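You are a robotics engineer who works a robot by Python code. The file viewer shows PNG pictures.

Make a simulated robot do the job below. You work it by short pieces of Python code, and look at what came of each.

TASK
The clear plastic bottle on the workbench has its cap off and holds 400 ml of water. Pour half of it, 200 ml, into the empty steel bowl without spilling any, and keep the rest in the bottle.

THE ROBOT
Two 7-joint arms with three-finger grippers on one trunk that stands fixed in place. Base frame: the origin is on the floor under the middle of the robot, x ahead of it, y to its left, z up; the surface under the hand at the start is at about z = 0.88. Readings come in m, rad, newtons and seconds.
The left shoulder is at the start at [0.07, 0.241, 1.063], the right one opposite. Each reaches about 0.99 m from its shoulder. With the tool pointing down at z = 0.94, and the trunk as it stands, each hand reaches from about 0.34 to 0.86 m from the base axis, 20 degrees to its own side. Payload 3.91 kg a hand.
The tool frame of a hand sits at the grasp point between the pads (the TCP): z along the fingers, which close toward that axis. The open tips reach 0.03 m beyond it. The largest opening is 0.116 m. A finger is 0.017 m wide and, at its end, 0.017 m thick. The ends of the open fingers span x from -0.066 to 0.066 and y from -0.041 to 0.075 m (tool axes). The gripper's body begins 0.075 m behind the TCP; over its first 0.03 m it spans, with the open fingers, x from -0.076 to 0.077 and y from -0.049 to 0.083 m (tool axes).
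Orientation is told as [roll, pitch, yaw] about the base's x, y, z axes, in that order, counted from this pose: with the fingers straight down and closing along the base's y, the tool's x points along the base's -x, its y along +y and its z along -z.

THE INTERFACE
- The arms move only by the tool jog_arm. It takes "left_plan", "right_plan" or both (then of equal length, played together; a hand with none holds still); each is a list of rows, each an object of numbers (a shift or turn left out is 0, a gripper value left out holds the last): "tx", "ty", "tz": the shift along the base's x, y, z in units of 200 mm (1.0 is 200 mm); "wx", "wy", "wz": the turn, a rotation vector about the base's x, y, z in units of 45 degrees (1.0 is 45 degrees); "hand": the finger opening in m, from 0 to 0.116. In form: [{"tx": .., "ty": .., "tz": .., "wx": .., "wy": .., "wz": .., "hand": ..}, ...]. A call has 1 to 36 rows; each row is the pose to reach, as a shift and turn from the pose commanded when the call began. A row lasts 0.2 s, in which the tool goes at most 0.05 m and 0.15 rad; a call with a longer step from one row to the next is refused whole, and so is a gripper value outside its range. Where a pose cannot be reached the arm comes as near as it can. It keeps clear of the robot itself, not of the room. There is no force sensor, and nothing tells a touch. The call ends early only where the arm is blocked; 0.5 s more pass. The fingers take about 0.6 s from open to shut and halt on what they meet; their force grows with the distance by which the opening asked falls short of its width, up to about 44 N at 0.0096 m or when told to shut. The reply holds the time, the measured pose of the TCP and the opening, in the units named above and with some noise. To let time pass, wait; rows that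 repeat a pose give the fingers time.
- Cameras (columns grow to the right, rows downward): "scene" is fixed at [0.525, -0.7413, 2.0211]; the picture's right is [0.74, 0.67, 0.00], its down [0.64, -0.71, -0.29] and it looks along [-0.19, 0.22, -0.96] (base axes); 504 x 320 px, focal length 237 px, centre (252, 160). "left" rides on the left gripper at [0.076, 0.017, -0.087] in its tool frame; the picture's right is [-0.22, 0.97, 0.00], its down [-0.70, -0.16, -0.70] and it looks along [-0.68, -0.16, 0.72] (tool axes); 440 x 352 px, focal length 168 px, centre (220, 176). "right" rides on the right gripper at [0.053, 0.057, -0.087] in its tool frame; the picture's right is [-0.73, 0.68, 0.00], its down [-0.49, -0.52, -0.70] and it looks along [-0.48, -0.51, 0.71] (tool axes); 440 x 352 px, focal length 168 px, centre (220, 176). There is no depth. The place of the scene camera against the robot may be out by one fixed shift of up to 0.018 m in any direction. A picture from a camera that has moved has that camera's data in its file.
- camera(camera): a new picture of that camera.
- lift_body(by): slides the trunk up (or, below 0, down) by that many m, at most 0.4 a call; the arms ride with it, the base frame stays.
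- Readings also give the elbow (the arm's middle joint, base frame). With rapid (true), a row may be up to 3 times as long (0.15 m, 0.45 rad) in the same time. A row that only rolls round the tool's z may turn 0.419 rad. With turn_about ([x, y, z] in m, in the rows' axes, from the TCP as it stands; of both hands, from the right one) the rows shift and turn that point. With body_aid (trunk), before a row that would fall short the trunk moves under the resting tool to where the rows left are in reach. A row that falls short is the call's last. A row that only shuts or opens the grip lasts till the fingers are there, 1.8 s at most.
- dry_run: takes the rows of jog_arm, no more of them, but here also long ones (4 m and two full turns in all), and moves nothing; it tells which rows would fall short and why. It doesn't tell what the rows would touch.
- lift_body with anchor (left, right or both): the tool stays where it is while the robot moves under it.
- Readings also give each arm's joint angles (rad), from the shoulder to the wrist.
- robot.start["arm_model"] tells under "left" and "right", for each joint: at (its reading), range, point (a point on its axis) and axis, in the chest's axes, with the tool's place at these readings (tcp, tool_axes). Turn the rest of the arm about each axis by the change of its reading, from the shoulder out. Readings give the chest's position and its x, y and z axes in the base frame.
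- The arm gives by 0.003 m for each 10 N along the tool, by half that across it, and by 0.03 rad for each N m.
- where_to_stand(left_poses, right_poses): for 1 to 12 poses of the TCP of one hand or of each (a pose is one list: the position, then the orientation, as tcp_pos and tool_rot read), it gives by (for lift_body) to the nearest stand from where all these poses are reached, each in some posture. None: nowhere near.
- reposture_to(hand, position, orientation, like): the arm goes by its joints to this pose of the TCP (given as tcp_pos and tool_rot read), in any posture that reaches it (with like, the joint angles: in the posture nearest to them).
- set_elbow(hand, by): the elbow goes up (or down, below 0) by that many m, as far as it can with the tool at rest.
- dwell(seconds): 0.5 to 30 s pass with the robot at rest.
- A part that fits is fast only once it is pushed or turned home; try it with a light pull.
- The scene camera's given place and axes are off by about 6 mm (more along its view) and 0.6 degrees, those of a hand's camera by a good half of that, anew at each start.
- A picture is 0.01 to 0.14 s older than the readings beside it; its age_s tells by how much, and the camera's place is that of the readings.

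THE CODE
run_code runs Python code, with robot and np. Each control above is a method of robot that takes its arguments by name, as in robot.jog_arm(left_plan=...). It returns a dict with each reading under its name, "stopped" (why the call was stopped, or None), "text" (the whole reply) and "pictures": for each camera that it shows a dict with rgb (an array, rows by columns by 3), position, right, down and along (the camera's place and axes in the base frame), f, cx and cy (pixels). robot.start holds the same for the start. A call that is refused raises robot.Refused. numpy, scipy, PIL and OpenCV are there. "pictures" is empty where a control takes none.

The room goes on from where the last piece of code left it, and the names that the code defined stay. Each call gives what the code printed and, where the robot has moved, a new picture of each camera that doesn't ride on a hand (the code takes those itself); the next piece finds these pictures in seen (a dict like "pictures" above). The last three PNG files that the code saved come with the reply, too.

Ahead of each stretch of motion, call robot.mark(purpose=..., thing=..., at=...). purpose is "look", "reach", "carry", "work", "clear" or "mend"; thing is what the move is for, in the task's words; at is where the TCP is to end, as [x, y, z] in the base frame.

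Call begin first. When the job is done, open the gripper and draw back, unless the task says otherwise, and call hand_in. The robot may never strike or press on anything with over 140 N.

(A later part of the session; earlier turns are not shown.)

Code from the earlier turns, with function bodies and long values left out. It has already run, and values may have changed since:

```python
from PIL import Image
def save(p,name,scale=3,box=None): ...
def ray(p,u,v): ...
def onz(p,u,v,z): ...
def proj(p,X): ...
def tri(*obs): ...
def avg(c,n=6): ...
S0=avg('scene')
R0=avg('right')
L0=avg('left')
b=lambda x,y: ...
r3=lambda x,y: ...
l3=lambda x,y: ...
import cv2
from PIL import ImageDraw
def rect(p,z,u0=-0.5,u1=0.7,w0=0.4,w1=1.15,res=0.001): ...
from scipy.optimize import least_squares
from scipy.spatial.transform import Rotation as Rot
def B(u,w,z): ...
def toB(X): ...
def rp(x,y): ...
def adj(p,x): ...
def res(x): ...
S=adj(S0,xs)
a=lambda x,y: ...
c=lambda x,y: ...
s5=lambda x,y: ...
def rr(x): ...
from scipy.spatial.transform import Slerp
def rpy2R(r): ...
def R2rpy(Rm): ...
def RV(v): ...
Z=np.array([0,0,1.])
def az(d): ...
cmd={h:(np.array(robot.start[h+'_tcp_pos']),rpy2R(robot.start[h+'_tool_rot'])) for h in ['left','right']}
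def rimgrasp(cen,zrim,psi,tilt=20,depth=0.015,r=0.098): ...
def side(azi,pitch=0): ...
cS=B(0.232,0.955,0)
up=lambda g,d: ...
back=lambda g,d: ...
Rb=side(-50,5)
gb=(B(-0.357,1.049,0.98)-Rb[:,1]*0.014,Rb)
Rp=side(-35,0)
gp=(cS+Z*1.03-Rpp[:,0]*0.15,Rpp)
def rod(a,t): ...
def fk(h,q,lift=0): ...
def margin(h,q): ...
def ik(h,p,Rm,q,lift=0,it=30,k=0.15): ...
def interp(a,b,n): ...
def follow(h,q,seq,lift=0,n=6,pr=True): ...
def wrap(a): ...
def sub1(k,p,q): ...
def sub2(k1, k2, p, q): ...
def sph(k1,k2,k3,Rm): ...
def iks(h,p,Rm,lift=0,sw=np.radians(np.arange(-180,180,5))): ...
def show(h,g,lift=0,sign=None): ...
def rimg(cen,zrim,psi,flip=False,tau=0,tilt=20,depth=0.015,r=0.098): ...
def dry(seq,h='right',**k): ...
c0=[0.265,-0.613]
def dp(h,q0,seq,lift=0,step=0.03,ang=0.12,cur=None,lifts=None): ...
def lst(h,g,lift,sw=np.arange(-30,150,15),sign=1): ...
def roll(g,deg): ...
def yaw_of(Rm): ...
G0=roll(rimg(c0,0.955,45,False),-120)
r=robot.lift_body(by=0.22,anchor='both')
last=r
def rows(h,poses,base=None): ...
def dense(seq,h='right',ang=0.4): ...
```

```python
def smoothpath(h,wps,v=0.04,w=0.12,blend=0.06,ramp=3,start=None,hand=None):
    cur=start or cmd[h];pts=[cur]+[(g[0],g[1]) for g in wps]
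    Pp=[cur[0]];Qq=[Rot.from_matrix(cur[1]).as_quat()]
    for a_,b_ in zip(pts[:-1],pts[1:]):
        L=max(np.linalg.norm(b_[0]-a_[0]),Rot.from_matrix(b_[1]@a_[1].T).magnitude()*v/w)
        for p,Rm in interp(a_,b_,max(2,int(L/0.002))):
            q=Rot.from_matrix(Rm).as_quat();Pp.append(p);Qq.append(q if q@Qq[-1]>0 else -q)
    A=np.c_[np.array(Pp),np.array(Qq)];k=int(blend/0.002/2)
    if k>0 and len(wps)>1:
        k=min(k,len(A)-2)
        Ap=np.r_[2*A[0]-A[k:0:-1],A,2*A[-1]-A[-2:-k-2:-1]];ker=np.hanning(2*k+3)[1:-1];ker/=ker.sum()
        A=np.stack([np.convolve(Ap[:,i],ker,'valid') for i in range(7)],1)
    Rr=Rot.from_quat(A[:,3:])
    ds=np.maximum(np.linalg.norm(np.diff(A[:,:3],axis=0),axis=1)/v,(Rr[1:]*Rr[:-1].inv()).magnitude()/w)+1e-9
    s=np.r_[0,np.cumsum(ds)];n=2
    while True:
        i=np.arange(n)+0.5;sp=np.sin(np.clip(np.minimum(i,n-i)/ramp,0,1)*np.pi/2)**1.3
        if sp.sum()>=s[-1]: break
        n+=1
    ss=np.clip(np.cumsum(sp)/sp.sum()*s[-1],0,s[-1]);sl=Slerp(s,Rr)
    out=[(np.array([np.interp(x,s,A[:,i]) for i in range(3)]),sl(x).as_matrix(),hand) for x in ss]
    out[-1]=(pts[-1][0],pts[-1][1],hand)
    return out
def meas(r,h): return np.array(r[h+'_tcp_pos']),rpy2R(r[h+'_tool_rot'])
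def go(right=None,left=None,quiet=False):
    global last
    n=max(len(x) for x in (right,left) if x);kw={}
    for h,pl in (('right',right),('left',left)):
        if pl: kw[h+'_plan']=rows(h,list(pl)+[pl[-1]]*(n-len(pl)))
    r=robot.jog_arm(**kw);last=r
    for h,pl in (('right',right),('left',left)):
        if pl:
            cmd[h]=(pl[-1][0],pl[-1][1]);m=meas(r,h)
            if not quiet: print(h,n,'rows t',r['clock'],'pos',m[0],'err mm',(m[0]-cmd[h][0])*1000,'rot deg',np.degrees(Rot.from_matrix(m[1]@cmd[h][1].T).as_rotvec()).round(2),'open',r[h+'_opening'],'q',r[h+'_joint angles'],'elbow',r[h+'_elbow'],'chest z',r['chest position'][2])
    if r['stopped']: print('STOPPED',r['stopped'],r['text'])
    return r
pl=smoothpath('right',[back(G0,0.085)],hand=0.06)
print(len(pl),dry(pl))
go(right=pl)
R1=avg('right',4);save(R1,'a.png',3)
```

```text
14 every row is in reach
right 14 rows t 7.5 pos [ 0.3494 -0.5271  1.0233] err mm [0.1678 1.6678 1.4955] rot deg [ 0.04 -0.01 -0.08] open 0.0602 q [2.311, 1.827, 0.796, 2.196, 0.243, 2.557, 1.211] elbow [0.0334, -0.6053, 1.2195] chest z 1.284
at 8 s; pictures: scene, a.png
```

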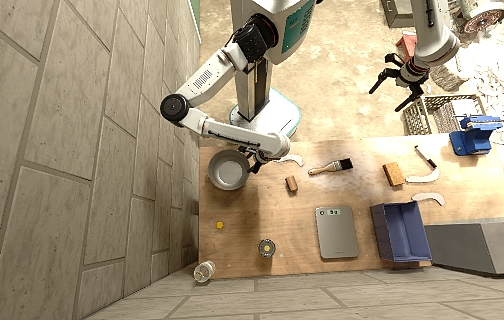

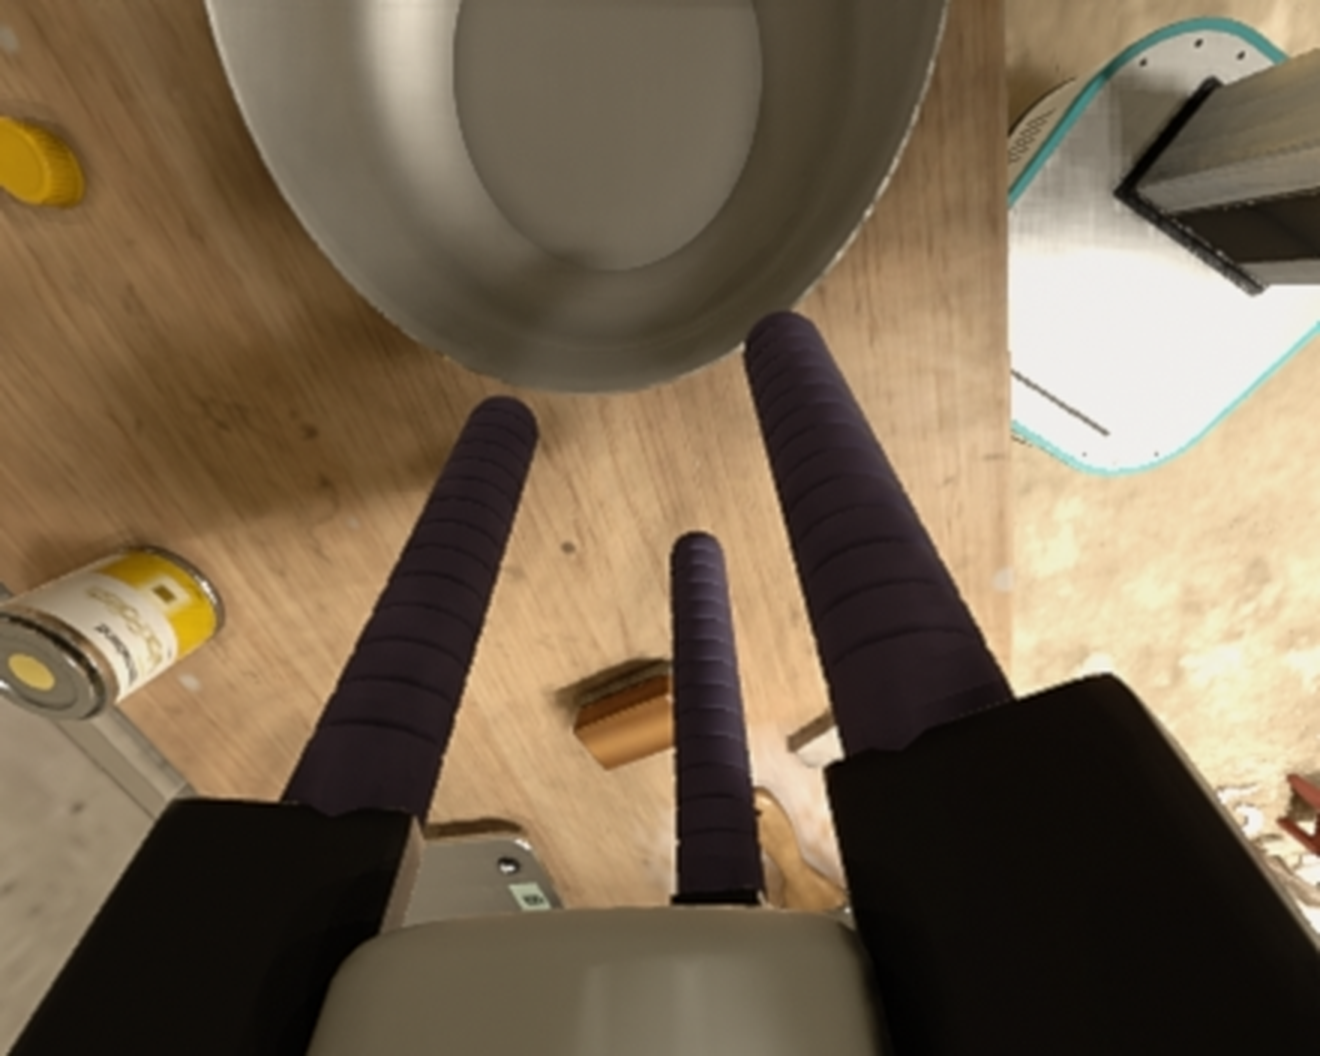

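```python
def overlay(p,curves,name,scale=3,box=None):
    im=Image.fromarray(p['rgb']);x0=y0=0
    if box: im=im.crop(box);x0,y0=box[:2]
    im=im.resize((im.width*scale,im.height*scale),Image.LANCZOS);d=ImageDraw.Draw(im)
    for C,col in curves:
        C=np.atleast_2d(C);ok=((C-p['position'])@p['along'])>0.005
        for u,v in (proj(p,C)[ok]-[x0,y0])*scale: d.ellipse([u-1.2,v-1.2,u+1.2,v+1.2],fill=col)
    im.save(name)
def circ(cx,cy,z,r,n=120): t=np.linspace(0,2*np.pi,n,endpoint=False);return np.c_[cx+r*np.cos(t),cy+r*np.sin(t),np.full(n,z)]
q1=lambda x,y:(R1,x/3,y/3)
for n,o in [('knot',(q1(569,547),r3(608,172))),('spot2',(q1(190,682),b(1378,327))),('cantop',(q1(32,671),b(1163,391))),('button',(q1(508,865),r3(887,345))),('mark',(q1(310,432),r3(514,326)))]:
    X,e=tri(*o);print(n,X,toB(X),np.round(e,4))
rim1=[(x/3,y/3) for x,y in [(207,5),(228,75),(270,172),(330,262),(410,335),(500,380),(600,393),(690,377),(810,292),(870,212),(920,105),(947,5)]]
rim0=[(x/8,y/8) for x,y in [(150,5),(250,178),(400,368),(600,522),(750,588),(900,614),(1050,572),(1160,425),(1184,250),(1170,110),(1147,5)]]
bot1=[(x/3,y/3) for x,y in [(460,5),(454,80),(475,170),(530,238),(615,270),(700,240),(750,160),(762,70),(752,5)]]
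bot0=[(x/8,y/8) for x,y in [(552,5),(600,120),(700,255),(820,345),(930,374),(1040,320),(1082,170),(1050,5)]]
for nm,obs,x0 in [('rim',[(R1,rim1),(R0,rim0)],[0.267,-0.613,0.955,0.099]),('bot',[(R1,bot1),(R0,bot0)],[0.267,-0.613,0.883,0.059])]:
    fn=lambda x:[np.linalg.norm(onz(p,*q,x[2])[:2]-x[:2])-x[3] for p,Q in obs for q in Q]
    f=least_squares(fn,x0);print(nm,f.x,(np.array(fn(f.x))*1000).round(1))
    if nm=='rim': rimfit=f.x
    else: botfit=f.x
overlay(R1,[(circ(*rimfit),'red'),(circ(*botfit),'red'),(circ(*rimfit[:2],0.92,0.085),'lime')],'a.png')
```

```text
knot [ 0.4526 -0.5443  0.8876] [-0.0648  0.7049  0.8876] [0.0005 0.0005]
spot2 [ 0.6967 -0.7354  0.8877] [-0.0273  1.0126  0.8877] [0.0003 0.0003]
cantop [ 0.6239 -0.756   0.9597] [-0.0934  0.9757  0.9597] [0.0001 0.0001]
button [ 0.7138 -0.4721  0.9073] [0.1709 0.8386 0.9073] [0.0002 0.0002]
mark [ 0.463  -0.6922  0.8878] [-0.1621  0.8169  0.8878] [0.0004 0.0004]
rim [ 0.2652 -0.6123  0.9542  0.1006] [-0.8 -0.7 -0.1  0.4  0.1 -0.1 -0.3  1.   0.5  0.2 -0.  -0.2 -1.5 -0.1
  2.2  0.8 -0.7 -0.4  0.4  0.7 -0.2 -0.7 -0.7]
bot [ 0.2661 -0.6105  0.8951  0.0584] [-0.4 -0.6 -0.2 -1.2 -0.1  1.9  0.8 -0.5 -0.9 -0.4  0.4  0.6  0.7  0.8
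  0.2 -0.5 -0.7]
at 8 s; pictures: a.png
```

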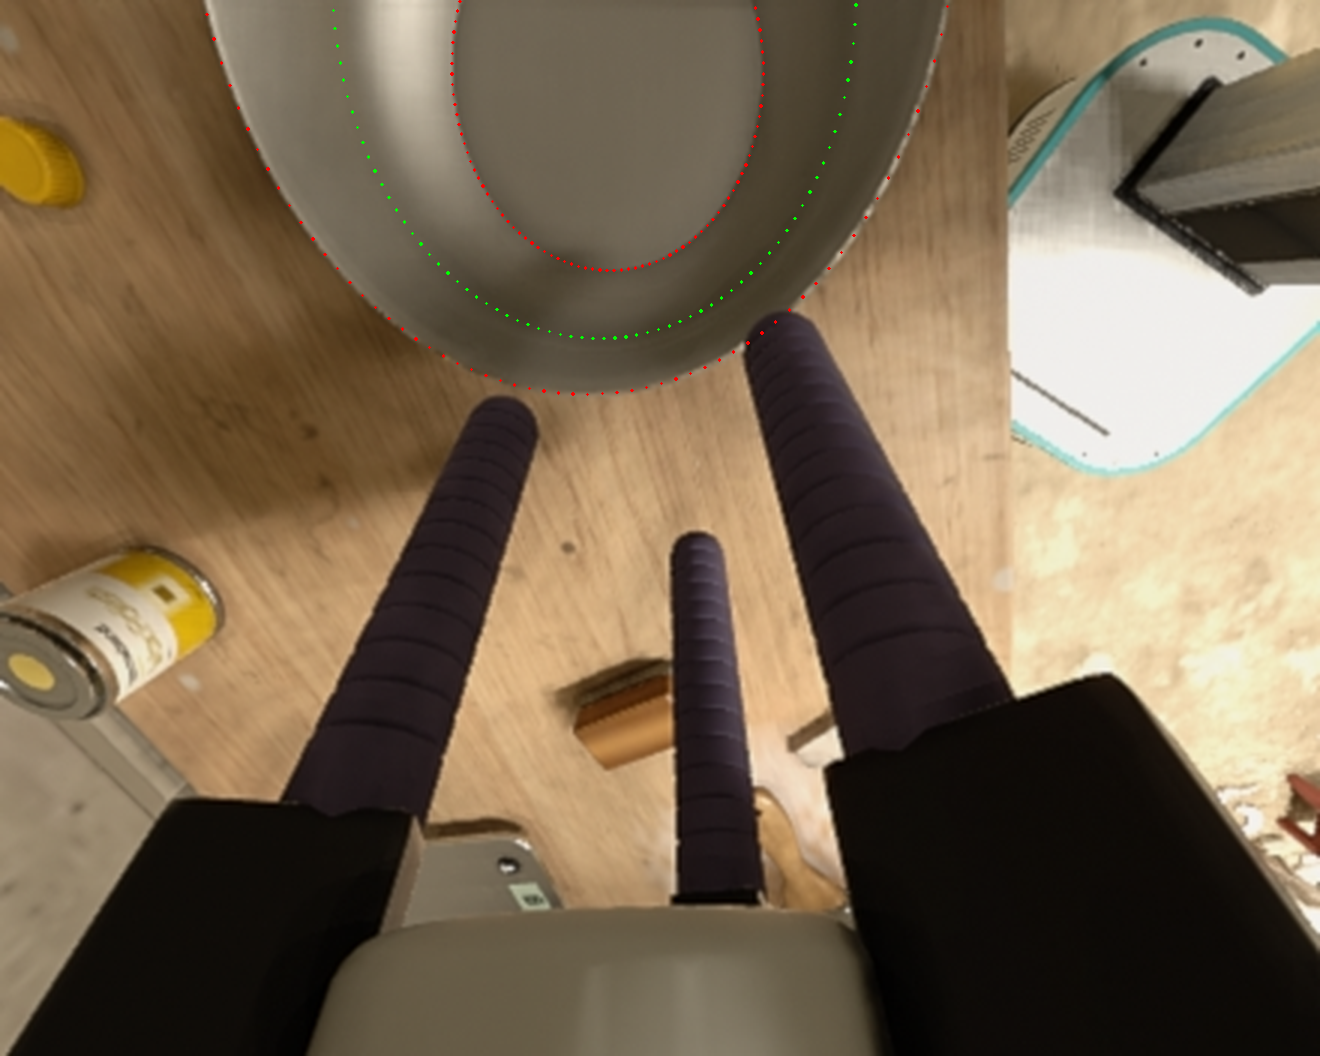

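```python
CAMT=None
def camtool(p,tp,tR):
    q=dict(p);q['position']=tR.T@(p['position']-tp)
    for k in ['right','down','along']: q[k]=tR.T@p[k]
    return q
rr_=robot.camera(camera='right');print([k for k in rr_.keys()])
m1=meas(last,'right')
T1=camtool(R1,*m1);print({k:T1[k] for k in ['position','right','down','along']})
T0=dict(T1);T0['rgb']=R0['rgb']
def fingers(op):
    C=[]
    for a_ in (90,210,330):
        c_=az(a_)*(op/2+0.0085)
        for z in (-0.07,-0.045,-0.02,0.0,0.0215): C.append(circ(c_[0],c_[1],z,0.0085,40))
        for e in (30,60,85): C.append(circ(c_[0],c_[1],0.0215+0.0085*np.sin(np.radians(e)),0.0085*np.cos(np.radians(e)),30))
    return np.concatenate(C)
overlay(T1,[(fingers(0.0602),'lime')],'a.png',5,(80,80,360,310))
overlay(T0,[(fingers(0.1162),'lime')],'b.png',3)
```

```text
['stopped', 'text', 'taken', 'pictures']
{'position': array([ 0.0546,  0.0591, -0.0872]), 'right': array([-0.7338,  0.6794, -0.0024]), 'down': array([-0.484 , -0.5252, -0.6998]), 'along': array([-0.4768, -0.5124,  0.7143])}
at 8 s; pictures: a.png, b.png
```

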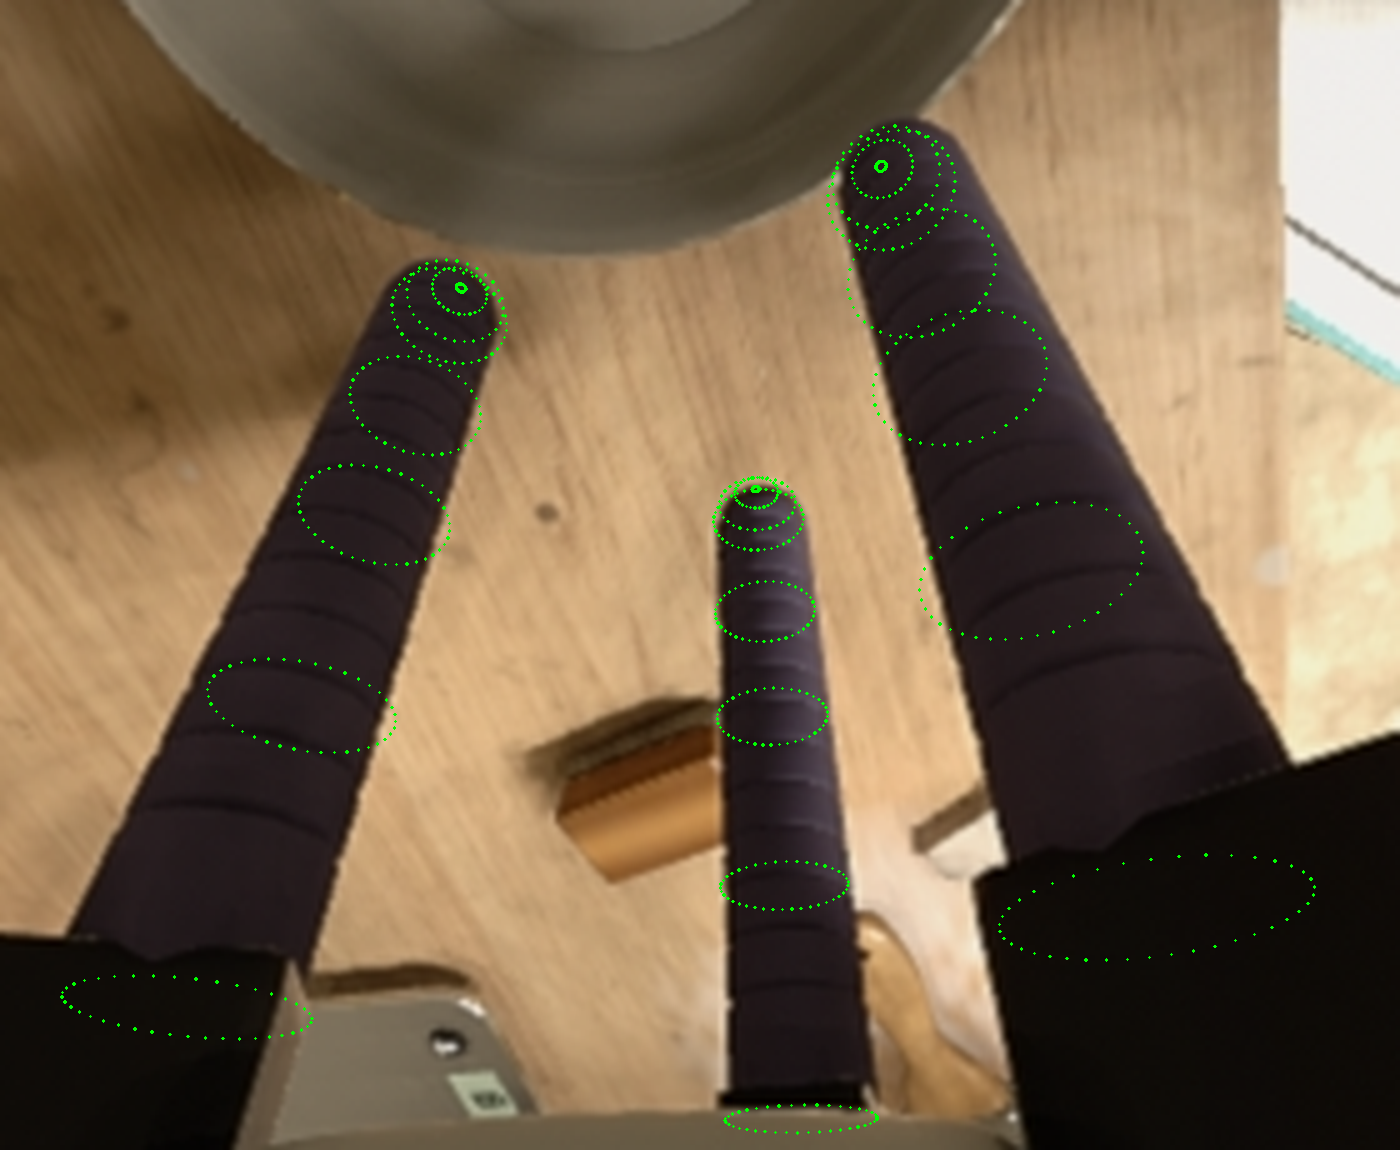

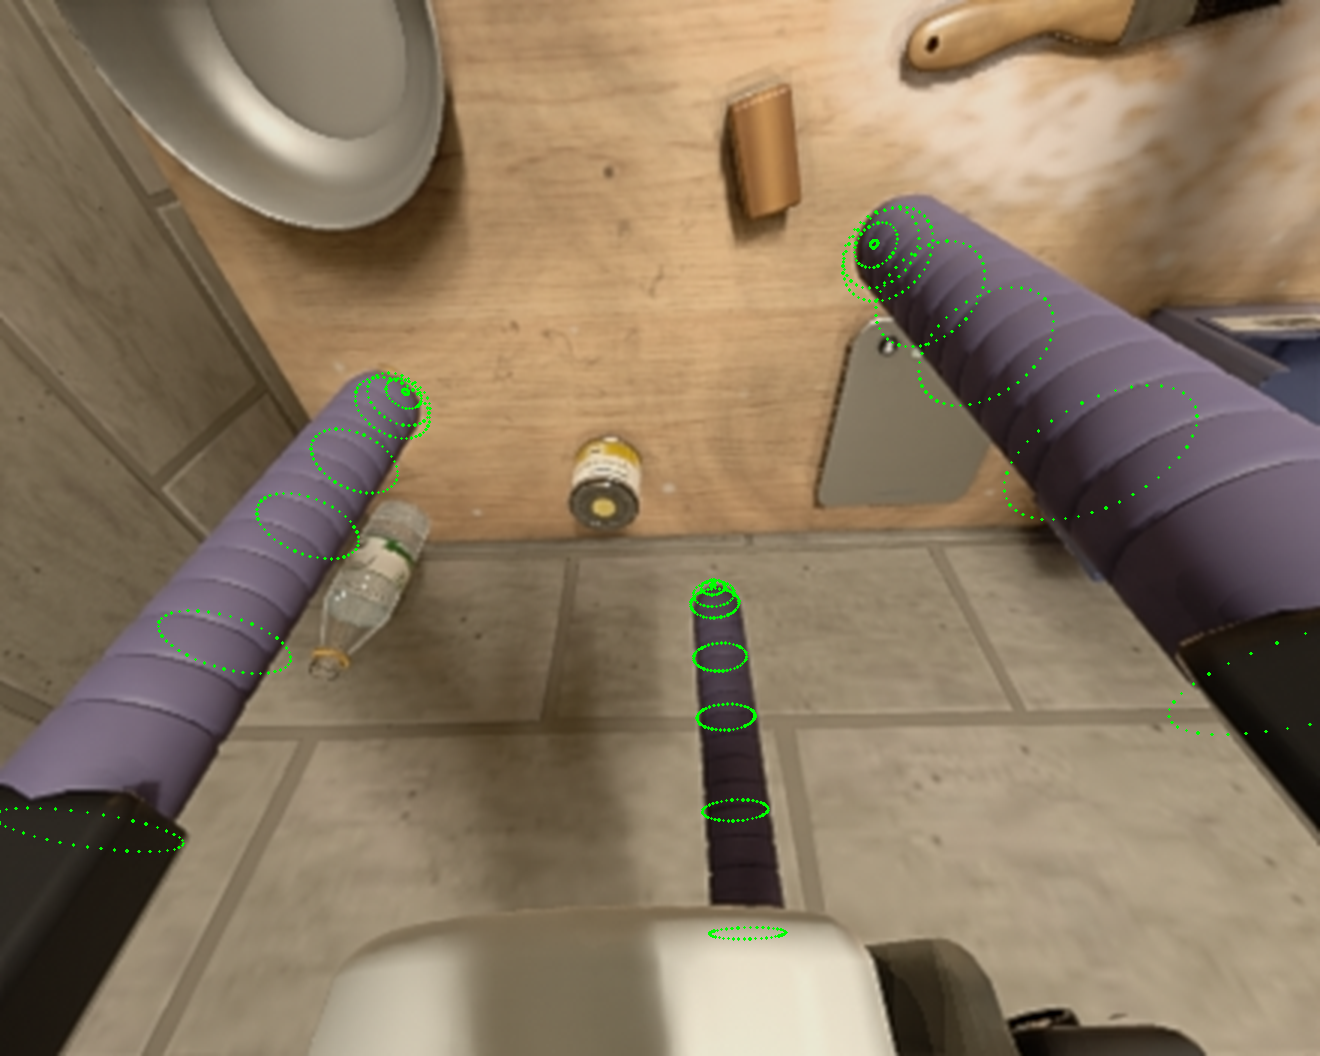

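```python
c0=[0.2655,-0.612];ZR=0.954
G0=roll(rimg(c0,ZR,45,False,tilt=22,depth=0.011,r=0.0992),-120)
robot.mark(purpose='reach',thing='empty steel bowl',at=[float(x) for x in G0[0]])
pl=smoothpath('right',[back(G0,0.055),G0],v=0.02,blend=0.03,ramp=2,hand=0.06)
pl+=[(G0[0],G0[1],0.03),(G0[0],G0[1],0.0)]
go(right=pl)
R2=avg('right',4)
overlay(R2,[(circ(*rimfit),'red'),(circ(*botfit),'red')],'a.png')
print(robot.camera(camera='right')['taken'])
```

```text
right 8 rows t 10.0 pos [ 0.3299 -0.5446  0.9463] err mm [-0.8644  2.1356  1.3752] rot deg [ 0.42 -0.06 -0.2 ] open 0.0109 q [2.311, 1.897, 0.618, 2.155, 0.241, 2.334, 1.335] elbow [0.0132, -0.5988, 1.2024] chest z 1.2844
at 10 s; pictures: scene, a.png
```

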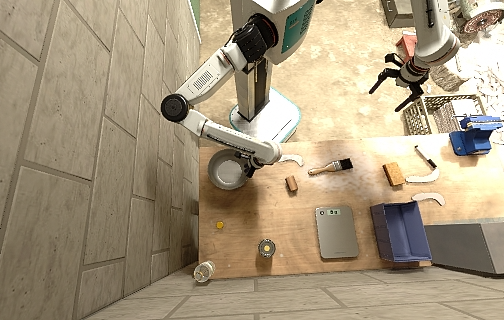

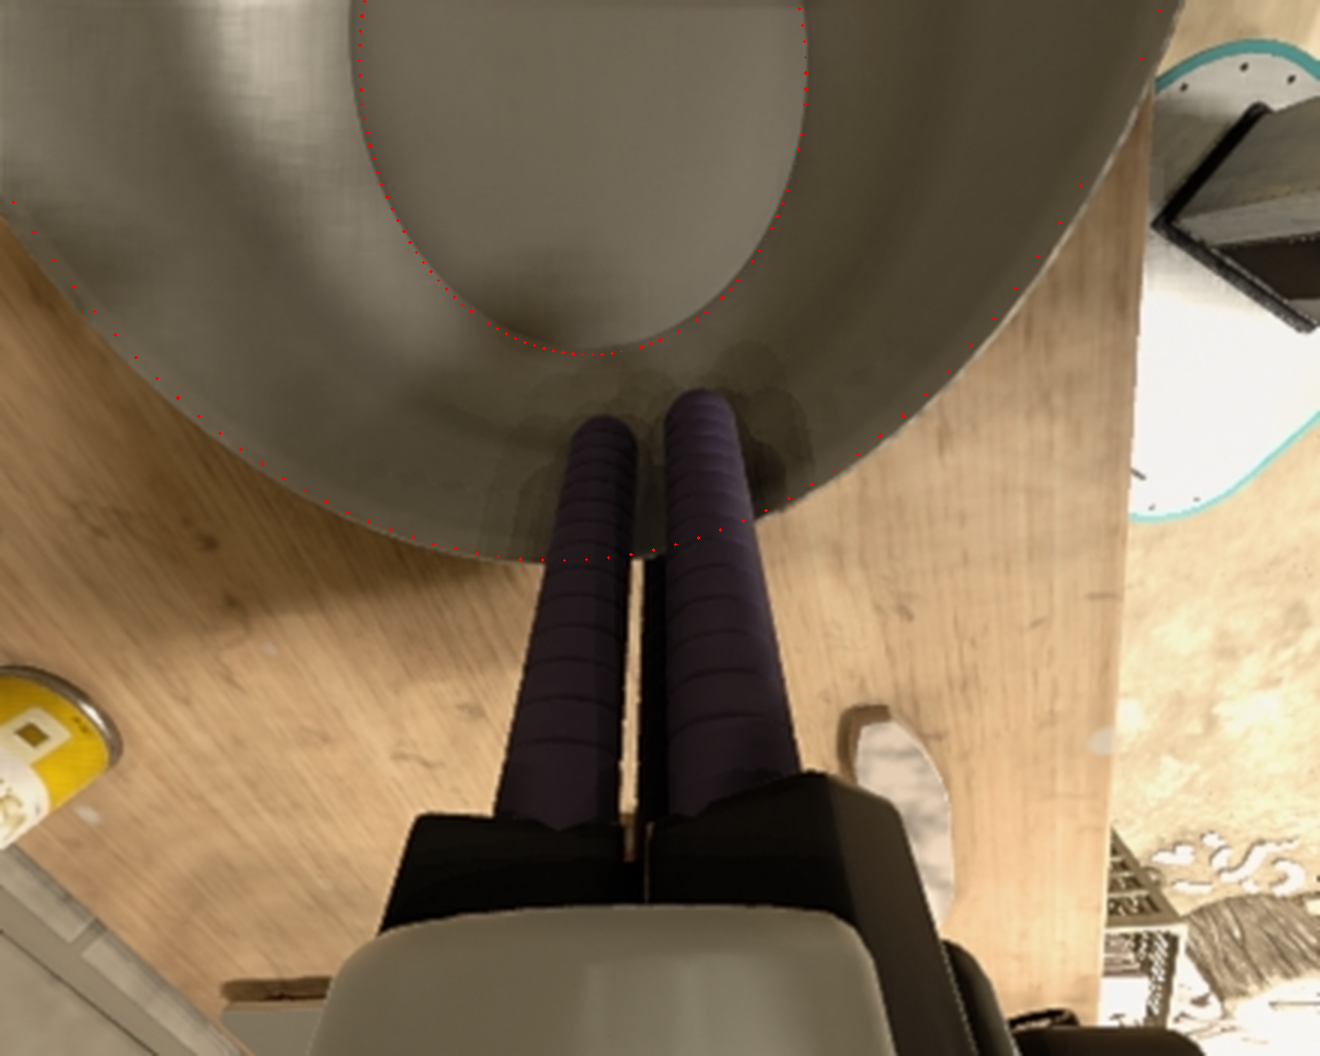

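```python
def onplane(p,u,v,c_,n):
    o,d=ray(p,u,v);return o+d*((c_-o)@n)/(d@n)
def edge_refine(p,pts,cen,half=3.0):
    g=cv2.GaussianBlur(p['rgb'].astype(np.float32),(0,0),0.7);out=[]
    for u,v in pts:
        d=np.array([u,v])-cen;d/=np.linalg.norm(d);s=np.arange(-half,half+.01,0.1)
        xy=(np.array([u,v])+s[:,None]*d-0.5).astype(np.float32)
        val=cv2.remap(g,xy[None,:,0],xy[None,:,1],cv2.INTER_CUBIC)[0]
        gr=np.linalg.norm(val[6:]-val[:-6],axis=1);out.append(np.array([u,v])+s[3+gr.argmax()]*d)
    return out
rim2=[(x/3,y/3) for x,y in [(3,218),(90,332),(200,428),(330,512),(450,555),(535,565),(790,500),(900,425),(1020,295),(1110,165),(1183,5)]]
bot2=[(x/3,y/3) for x,y in [(351,5),(352,80),(385,200),(455,298),(585,351),(690,323),(775,218),(806,90),(803,5)]]
def bowlres(p,rim,bot,c_,n,R,rb,h):
    return [np.linalg.norm(onplane(p,*q,c_,n)-c_)-R for q in rim]+[np.linalg.norm(onplane(p,*q,c_-n*h,n)-(c_-n*h))-rb for q in bot]
def nrm(a_,b_): n=np.array([a_,b_,1.]);return n/np.linalg.norm(n)
def fn(x):
    r_=bowlres(R0,rim0,bot0,x[:3],Z,*x[3:6])+bowlres(R1,rim1,bot1,x[:3],Z,*x[3:6])
    return r_+bowlres(R2,rim2,bot2,x[6:9],nrm(*x[9:11]),*x[3:6])
f=least_squares(fn,[0.265,-0.612,0.954,0.1,0.058,0.06,0.265,-0.612,0.954,0,0]);print(f.x,np.degrees(f.x[9:]),np.std(f.fun))
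BW=f.x
```

```text
[ 0.2653 -0.6118  0.9549  0.1004  0.0591  0.0629  0.2638 -0.6117  0.958
 -0.013   0.0053] [-0.747   0.3023] 0.0007340044919902145
at 10 s; pictures: none, as the robot has not moved
```

```python
bc=np.array([BW[6],BW[7],0.956])
def via(frame0,tool0,pl):
    # pl: poses of a carried frame -> poses of the TCP
    off=frame0[1].T@(tool0[0]-frame0[0]);Rr=frame0[1].T@tool0[1]
    return [(g[0]+g[1]@off,g[1]@Rr,g[2] if len(g)>2 else None) for g in pl]
def maxstep(pl,h='right'):
    q=[cmd[h]]+list(pl)
    return round(max(np.linalg.norm(a_[0]-b_[0]) for a_,b_ in zip(q,q[1:])),4),round(max(Rot.from_matrix(a_[1]@b_[1].T).magnitude() for a_,b_ in zip(q,q[1:])),3)
cS=B(0.230,0.953,0)
F0=(bc,np.eye(3));R90=RV(Z*np.pi/2)
tgt=np.array([cS[0],cS[1],0.956+0.018])
wps=[(bc+Z*0.085,np.eye(3)),(tgt+Z*0.07,R90),(tgt+Z*0.025,R90)]
pl=via(F0,G0,smoothpath('right',wps,v=0.036,w=0.11,blend=0.10,start=F0))
print(len(pl),maxstep(pl),dry(pl))
G1=via(F0,G0,[(tgt,R90)])[0]
robot.mark(purpose='carry',thing='empty steel bowl',at=[float(x) for x in G1[0]])
go(right=pl)
R3=avg('right',4);m3=meas(last,'right')
overlay(R3,[(circ(*tgt[:2],tgt[2]+0.027,0.1004),'red'),(circ(*tgt[:2],tgt[2]+0.027-0.0629,0.0591),'red')],'a.png')
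L3=avg('left',4);save(L3,'b.png',3)
```

```text
22 (np.float64(0.0336), 0.095) every row is in reach
right 22 rows t 14.8 pos [ 0.7694 -0.4417  0.9889] err mm [-2.1343  2.5247  0.9752] rot deg [0.36 0.29 0.15] open 0.0109 q [1.784, 0.785, 0.993, 1.241, 1.119, 1.285, 0.421] elbow [0.3508, -0.4836, 1.3266] chest z 1.2849
at 15 s; pictures: scene, a.png, b.png
```

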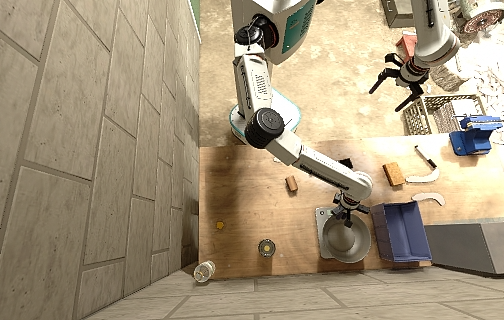

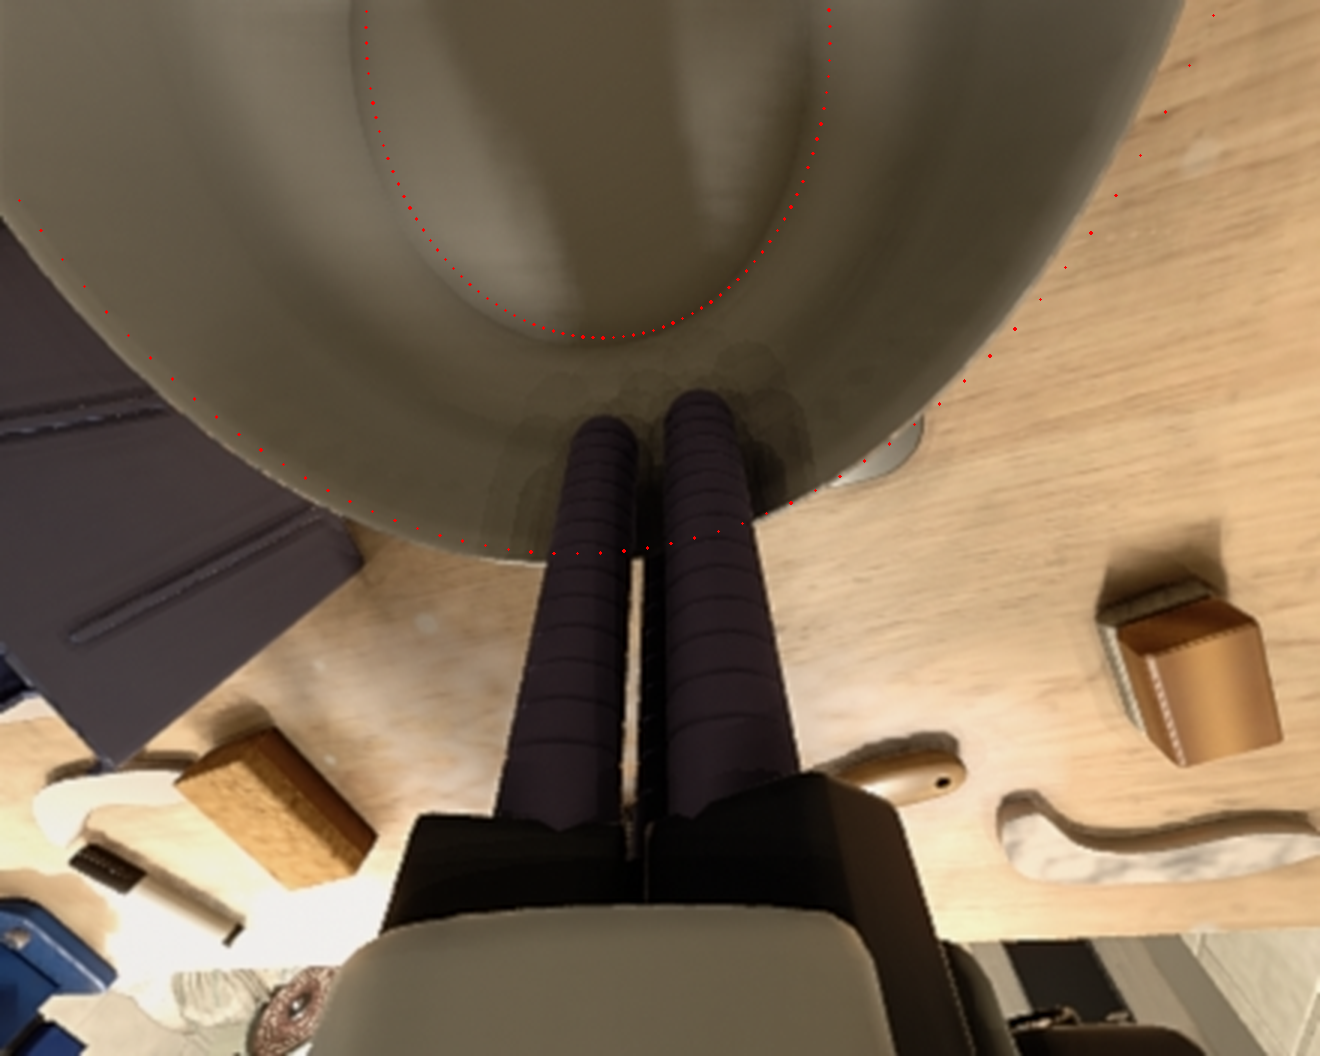

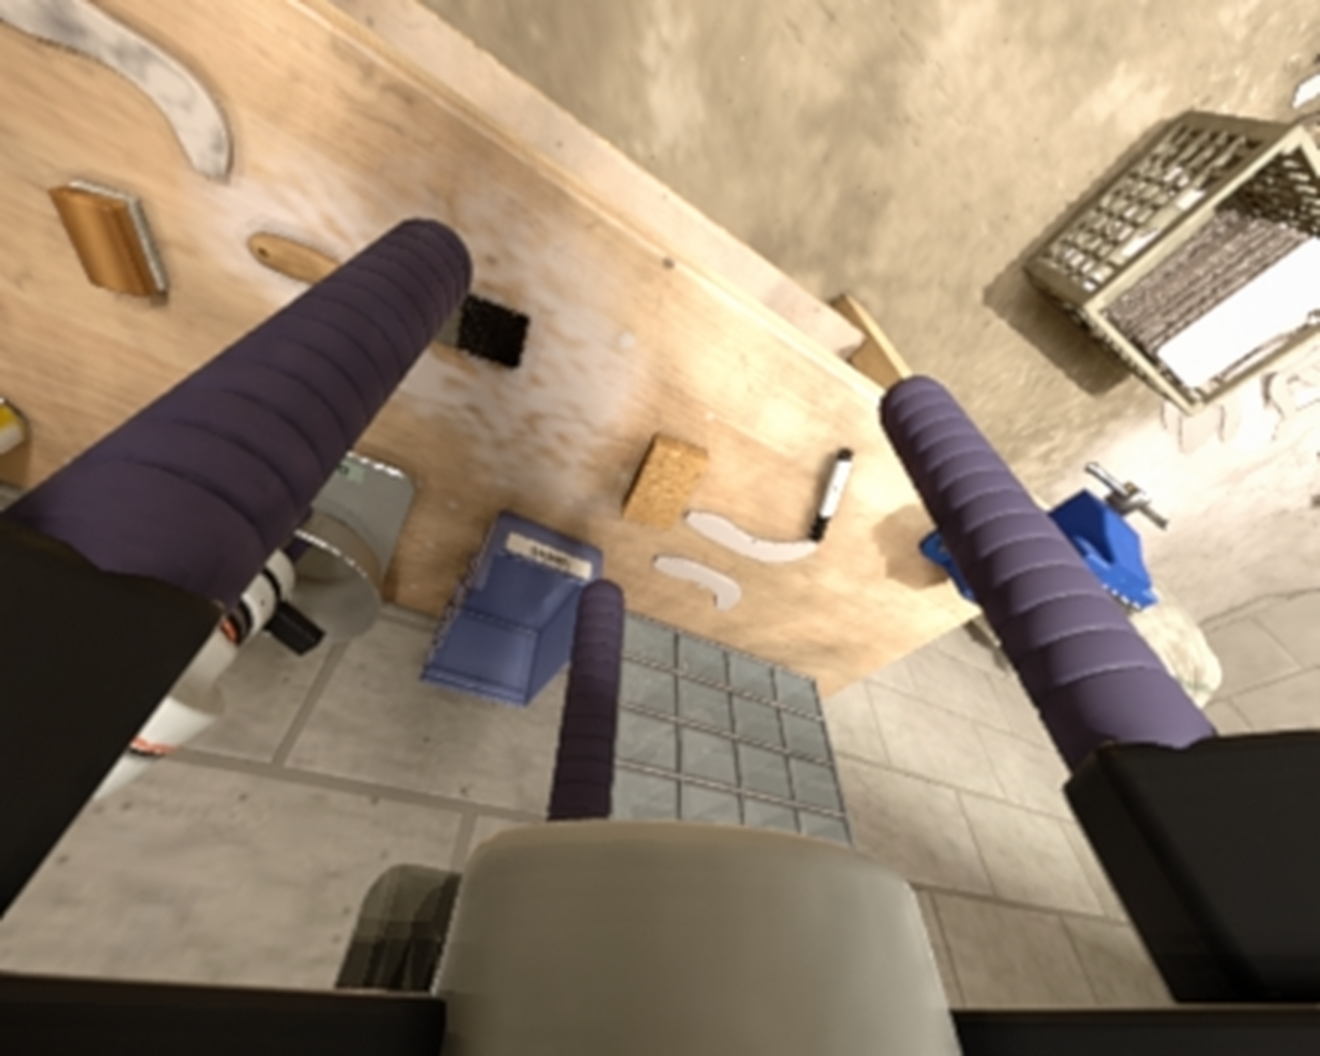

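```python
views={'R0':R0,'R1':R1,'R2':R2,'R3':R3,'L0':L0,'S':S0}
def px(p,x,y): return tuple(proj(p,rp(x,y)))
t3=lambda x,y:(x/3,y/3)
OBS={
 'knot':dict(R0=t3(608,172),R1=t3(569,547),R2=t3(410,712),S=px(S0,547,368)),
 'spot2':dict(R0=b(1378,327)[1:],R1=t3(190,682),R2=t3(88,815),S=px(S0,592,756)),
 'mark':dict(R0=t3(514,326),R1=t3(310,432),R2=t3(207,541),S=px(S0,418,513)),
 'spot1':dict(R0=b(740,408)[1:],S=px(S0,297,793)),
 'spot3':dict(R0=px(R0,194,566),R1=t3(6,40),S=px(S0,201,551)),
 'spot4':dict(R0=px(R0,1122,481),R3=t3(427,623),S=px(S0,1121,467)),
 'spot5':dict(R0=px(R0,1221,463),R3=t3(320,666),S=px(S0,1220,447)),
 'spot6':dict(L0=px(L0,1174,204),S=px(S0,1171,185)),
 'spot7':dict(L0=px(L0,1169,107),S=px(S0,1166,89)),
 'spot8':dict(L0=px(L0,1076,563),S=px(S0,1071,549)),
 '*hole':dict(R0=t3(932,43),R3=t3(943,782),L0=t3(262,250),S=c(1160,374)[1:]),
 '*button':dict(R0=t3(887,345),R1=t3(508,865),S=c(1270,778)[1:]),
 '*can':dict(R0=b(1163,391)[1:],R1=t3(32,671),S=a(984,218)[1:]),
 '*mouth':dict(R0=b(232,932)[1:],S=a(150,555)[1:]),
}
def mount(p,x):
    C=np.stack([p['right'],p['down'],p['along']],1);q=dict(p);q['position']=p['position']+C@x[:3];C2=C@RV(x[3:6])
    q['right'],q['down'],q['along']=C2.T;return q
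def bundle():
    names=list(OBS);X0=[tri(*[(views[v],*uv) for v,uv in OBS[n].items()])[0] for n in names];vs=[v for v in views if v!='S']
    def cams(x):
        cm={}
        for i,v in enumerate(vs): cm[v]=adj(mount(views[v],x[0:6] if v[0]=='R' else x[6:12]),x[19+6*i:25+6*i])
        cm['S']=adj(S0,x[12:18]);return cm
    o=19+6*len(vs)
    def fn(x):
        cm=cams(x);r_=[x[0:3]/0.002,x[3:6]/0.005,x[6:9]/0.003,x[9:12]/0.005,x[12:15]/0.012,x[15:18]/0.008,[(x[18]-0.88)/0.01],x[19:o]/np.tile([.0007]*3+[.001]*3,len(vs))]
        for i,n in enumerate(names):
            X=x[o+3*i:o+3*i+3]
            if n[0]!='*': r_.append([(X[2]-x[18])/0.0002])
            for v,uv in OBS[n].items(): r_.append((proj(cm[v],X)-uv)/0.5)
        return np.concatenate(r_)
    x0=np.r_[np.zeros(18),0.88,np.zeros(o-19),np.ravel(X0)];f=least_squares(fn,x0,x_scale=0.01)
    sd=np.sqrt(np.diag(np.linalg.inv(f.jac.T@f.jac)))
    print('table',f.x[18],sd[18],'Rmount',f.x[:6],'L',f.x[6:12],'S',f.x[12:18],'rms',np.std(f.fun))
    LM={n:f.x[o+3*i:o+3*i+3] for i,n in enumerate(names)}
    for i,n in enumerate(names):
        if n[0]=='*': print(n,LM[n],toB(LM[n]),sd[o+3*i:o+3*i+3])
    return f.x,cams(f.x),LM
XB,CM,LM=bundle()
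for z in [0.90,0.903,0.906]:
    print(z,'far edge',toB(onz(CM['S'],*px(S0,920,786),z))[1],toB(onz(CM['R0'],*px(R0,930,818),z))[1],'right edge',toB(onz(CM['S'],*px(S0,1030,640),z))[0],toB(onz(CM['R0'],*px(R0,1037,770),z))[0],'left',toB(onz(CM['R3'],*t3(924,420),z)))
```

```text
table 0.8937437231951348 0.002294811231700609 Rmount [ 0.0137  0.0013  0.0036 -0.001  -0.0232 -0.0109] L [-0.0077 -0.0004  0.0012 -0.0021 -0.0095 -0.0024] S [ 0.0164  0.0019 -0.0188 -0.004   0.0064  0.0007] rms 4.49337712497903
*hole [ 0.5641 -0.356   0.9004] [0.1472 0.6506 0.9004] [0.001  0.0008 0.0023]
*button [ 0.7142 -0.4727  0.9104] [0.1707 0.8393 0.9104] [0.002  0.0011 0.0029]
*can [ 0.625  -0.7509  0.9667] [-0.089   0.9729  0.9667] [0.0018 0.0016 0.0024]
*mouth [ 0.4953 -0.9771  1.1069] [-0.3406  1.0411  1.1069] [0.0018 0.003  0.003 ]
0.9 far edge 1.0319434702794956 1.0370892461361265 right edge 0.31133151278291094 0.3092695909512432 left [0.1407 0.8336 0.9   ]
0.903 far edge 1.0315997020591667 1.0343704218039138 right edge 0.310103258615906 0.3070895299196176 left [0.1416 0.8344 0.903 ]
0.906 far edge 1.031255933838838 1.031651597471701 right edge 0.3088750044489009 0.30490946888799203 left [0.1425 0.8353 0.906 ]
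at 15 s; pictures: none, as the robot has not moved
```

```python
for n in OBS:
    o={v:uv for v,uv in OBS[n].items()}
    vv=dict(views);vv['S']=S
    ob=[(vv[v],*uv) for v,uv in o.items() if v!='R2']
    X=tri(*ob)[0]
    print(n,X,{v:(proj(vv[v],X)*(3 if v!='S' else 1)-np.array(uv)*(3 if v!='S' else 1)).round(1) for v,uv in o.items()})
```

```text
knot [ 0.4538 -0.5445  0.8854] {'R0': array([1.6, 0.2]), 'R1': array([-1. , -0.5]), 'R2': array([128.8, -29.7]), 'S': array([-0.1, -0.1])}
spot2 [ 0.7003 -0.7383  0.8841] {'R0': array([0.7, 0.9]), 'R1': array([-0.4, -2.1]), 'R2': array([ 0.1, -5.3]), 'S': array([ 0.1, -0.2])}
mark [ 0.4645 -0.6971  0.8814] {'R0': array([0.4, 1.7]), 'R1': array([-1.3, -5.4]), 'R2': array([ 1.7, -9.1]), 'S': array([ 0.6, -0.2])}
spot1 [ 0.5534 -0.9285  0.8819] {'R0': array([-0., -0.]), 'S': array([0., 0.])}
spot3 [ 0.3612 -0.8438  0.8849] {'R0': array([1. , 1.5]), 'R1': array([ 0.9, -3.1]), 'S': array([ 0.1, -0.1])}
spot4 [ 0.8359 -0.2743  0.8822] {'R0': array([1.1, 1.1]), 'R3': array([ 0.2, -2.6]), 'S': array([-0.2, -0.4])}
spot5 [ 0.8814 -0.2079  0.8825] {'R0': array([2. , 0.7]), 'R3': array([ 1.4, -1.8]), 'S': array([-0.1, -0.2])}
spot6 [ 0.7066 -0.0874  0.883 ] {'L0': array([-0.5, -0.9]), 'S': array([0.2, 0. ])}
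spot7 [ 0.6495 -0.0357  0.8824] {'L0': array([-0.4, -1.1]), 'S': array([0.2, 0. ])}
spot8 [ 0.8576 -0.3481  0.8774] {'L0': array([-0.3, -0.4]), 'S': array([0.2, 0. ])}
*hole [ 0.5632 -0.3492  0.8955] {'R0': array([2. , 3.2]), 'R3': array([-4.9, -4.6]), 'L0': array([-6.3, -4.6]), 'S': array([ 0.2, -0.3])}
*button [ 0.7181 -0.472   0.9038] {'R0': array([1.3, 1.6]), 'R1': array([ 0.1, -1.8]), 'S': array([-0.1, -0.2])}
*can [ 0.625  -0.7576  0.9583] {'R0': array([-0. ,  0.6]), 'R1': array([ 0.2, -1.6]), 'S': array([ 0.2, -0.1])}
*mouth [ 0.4897 -0.9945  1.0946] {'R0': array([-1.6, -0.3]), 'S': array([0.3, 0.2])}
at 15 s; pictures: none, as the robot has not moved
```

```python
del OBS['knot']['R2']
XB,CM,LM=bundle()
for z in [0.90,0.903,0.906]:
    print(z,'far edge',toB(onz(CM['S'],*px(S0,920,786),z))[1],toB(onz(CM['R0'],*px(R0,930,818),z))[1],'right edge',toB(onz(CM['S'],*px(S0,1030,640),z))[0],toB(onz(CM['R0'],*px(R0,1037,770),z))[0],'left',toB(onz(CM['R3'],*t3(924,420),z)))
def fn(x):
    r_=bowlres(CM['R0'],rim0,bot0,x[:3],Z,*x[3:6])+bowlres(CM['R1'],rim1,bot1,x[:3],Z,*x[3:6])
    return r_+bowlres(CM['R2'],rim2,bot2,x[6:9],nrm(*x[9:11]),*x[3:6])+bowlres(CM['R3'],rim2,bot2,x[11:14],nrm(*x[14:16]),*x[3:6])
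f=least_squares(fn,[0.265,-0.612,0.954,0.1,0.058,0.06,0.265,-0.612,0.954,0,0,0.84,-0.51,1.0,0,0]);print(f.x,np.std(f.fun))
save(R2,'a.png',10,(50,300,170,352));save(R1,'b.png',10,(120,255,220,315))
```

```text
table 0.884360878530163 0.0023643437351601095 Rmount [ 0.0001 -0.0002  0.0011 -0.0004  0.0008  0.0033] L [-0.0013 -0.0003 -0.0031  0.0006 -0.0045  0.0001] S [ 0.0084 -0.003   0.0013 -0.0035  0.0006 -0.0012] rms 0.3088108491508175
*hole [ 0.5624 -0.3497  0.8978] [0.1504 0.6449 0.8978] [0.001  0.0008 0.0023]
*button [ 0.7172 -0.4721  0.9047] [0.1733 0.8409 0.9047] [0.0021 0.0012 0.003 ]
*can [ 0.6244 -0.7566  0.9579] [-0.0935  0.9765  0.9579] [0.0019 0.0017 0.0025]
*mouth [ 0.4903 -0.99    1.0947] [-0.3533  1.0468  1.0947] [0.0019 0.0031 0.0031]
0.9 far edge 1.0372957450449467 1.0374290858093913 right edge 0.3162517045786069 0.3153617562995296 left [0.1457 0.8361 0.9   ]
0.903 far edge 1.0369380485747313 1.0346822803519347 right edge 0.31500793119719117 0.31305288446651786 left [0.1466 0.837  0.903 ]
0.906 far edge 1.0365803521045158 1.031935474894478 right edge 0.3137641578157753 0.3107440126335061 left [0.1476 0.8379 0.906 ]
[ 0.2658 -0.6115  0.9519  0.1008  0.0595  0.0634  0.2636 -0.6117  0.9562
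 -0.0107  0.0027  0.8386 -0.5069  0.999  -0.0024 -0.0162] 0.0006613872009389025
at 15 s; pictures: a.png, b.png
```

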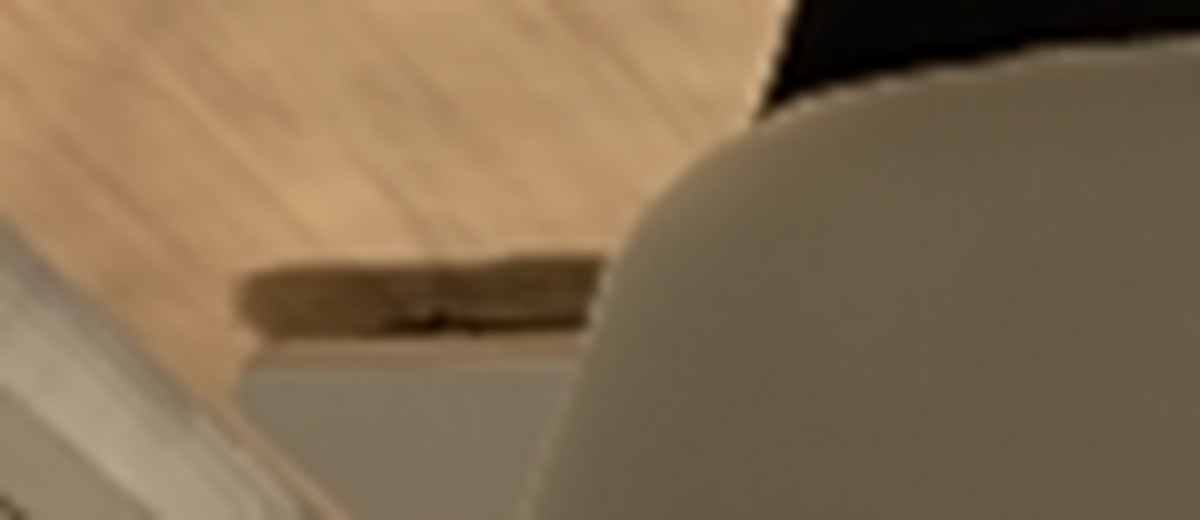

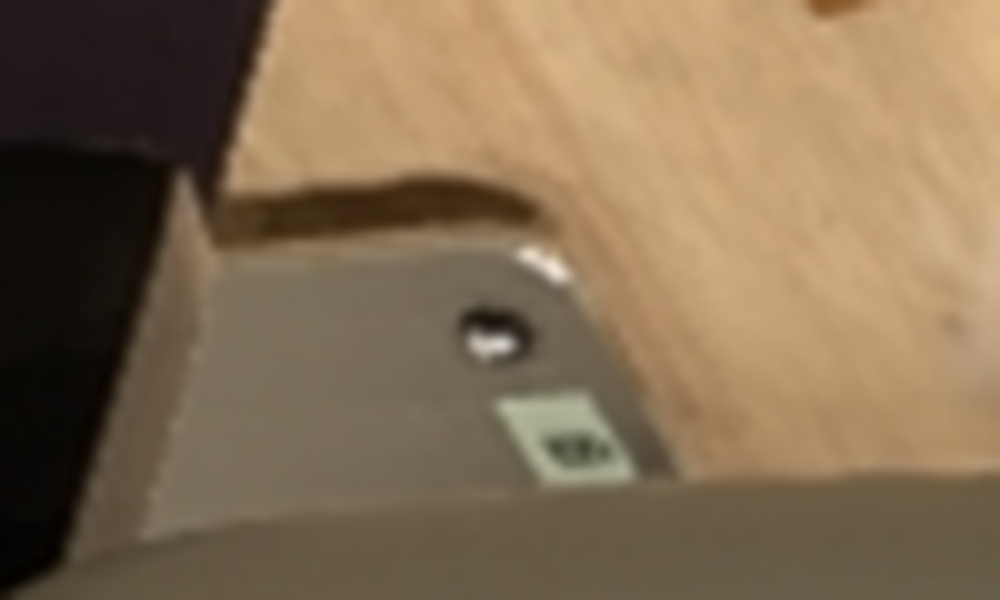

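```python
G1=(cmd['right'][0]-Z*0.0272,cmd['right'][1])
pl=[(G1[0]+Z*d,G1[1],None) for d in (0.021,0.011,0.004,0.001,0.0)]
pl+=[(G1[0],G1[1],0.03),(G1[0],G1[1],0.06)]
go(right=pl)
R4=avg('right',4);m4=meas(last,'right')
R4c=mount(R4,XB[:6])
overlay(R4c,[(circ(0.8386,-0.5069,0.9694,0.1008),'red'),(circ(0.8386,-0.5069,0.9694-0.0634,0.0595),'red')],'a.png')
```

```text
right 7 rows t 16.7 pos [ 0.7698 -0.4427  0.9621] err mm [-1.7343  1.5247  1.3752] rot deg [0.15 0.11 0.21] open 0.0596 q [1.735, 0.773, 0.993, 1.222, 1.112, 1.239, 0.456] elbow [0.3539, -0.4818, 1.3151] chest z 1.2849
at 17 s; pictures: scene, a.png
```

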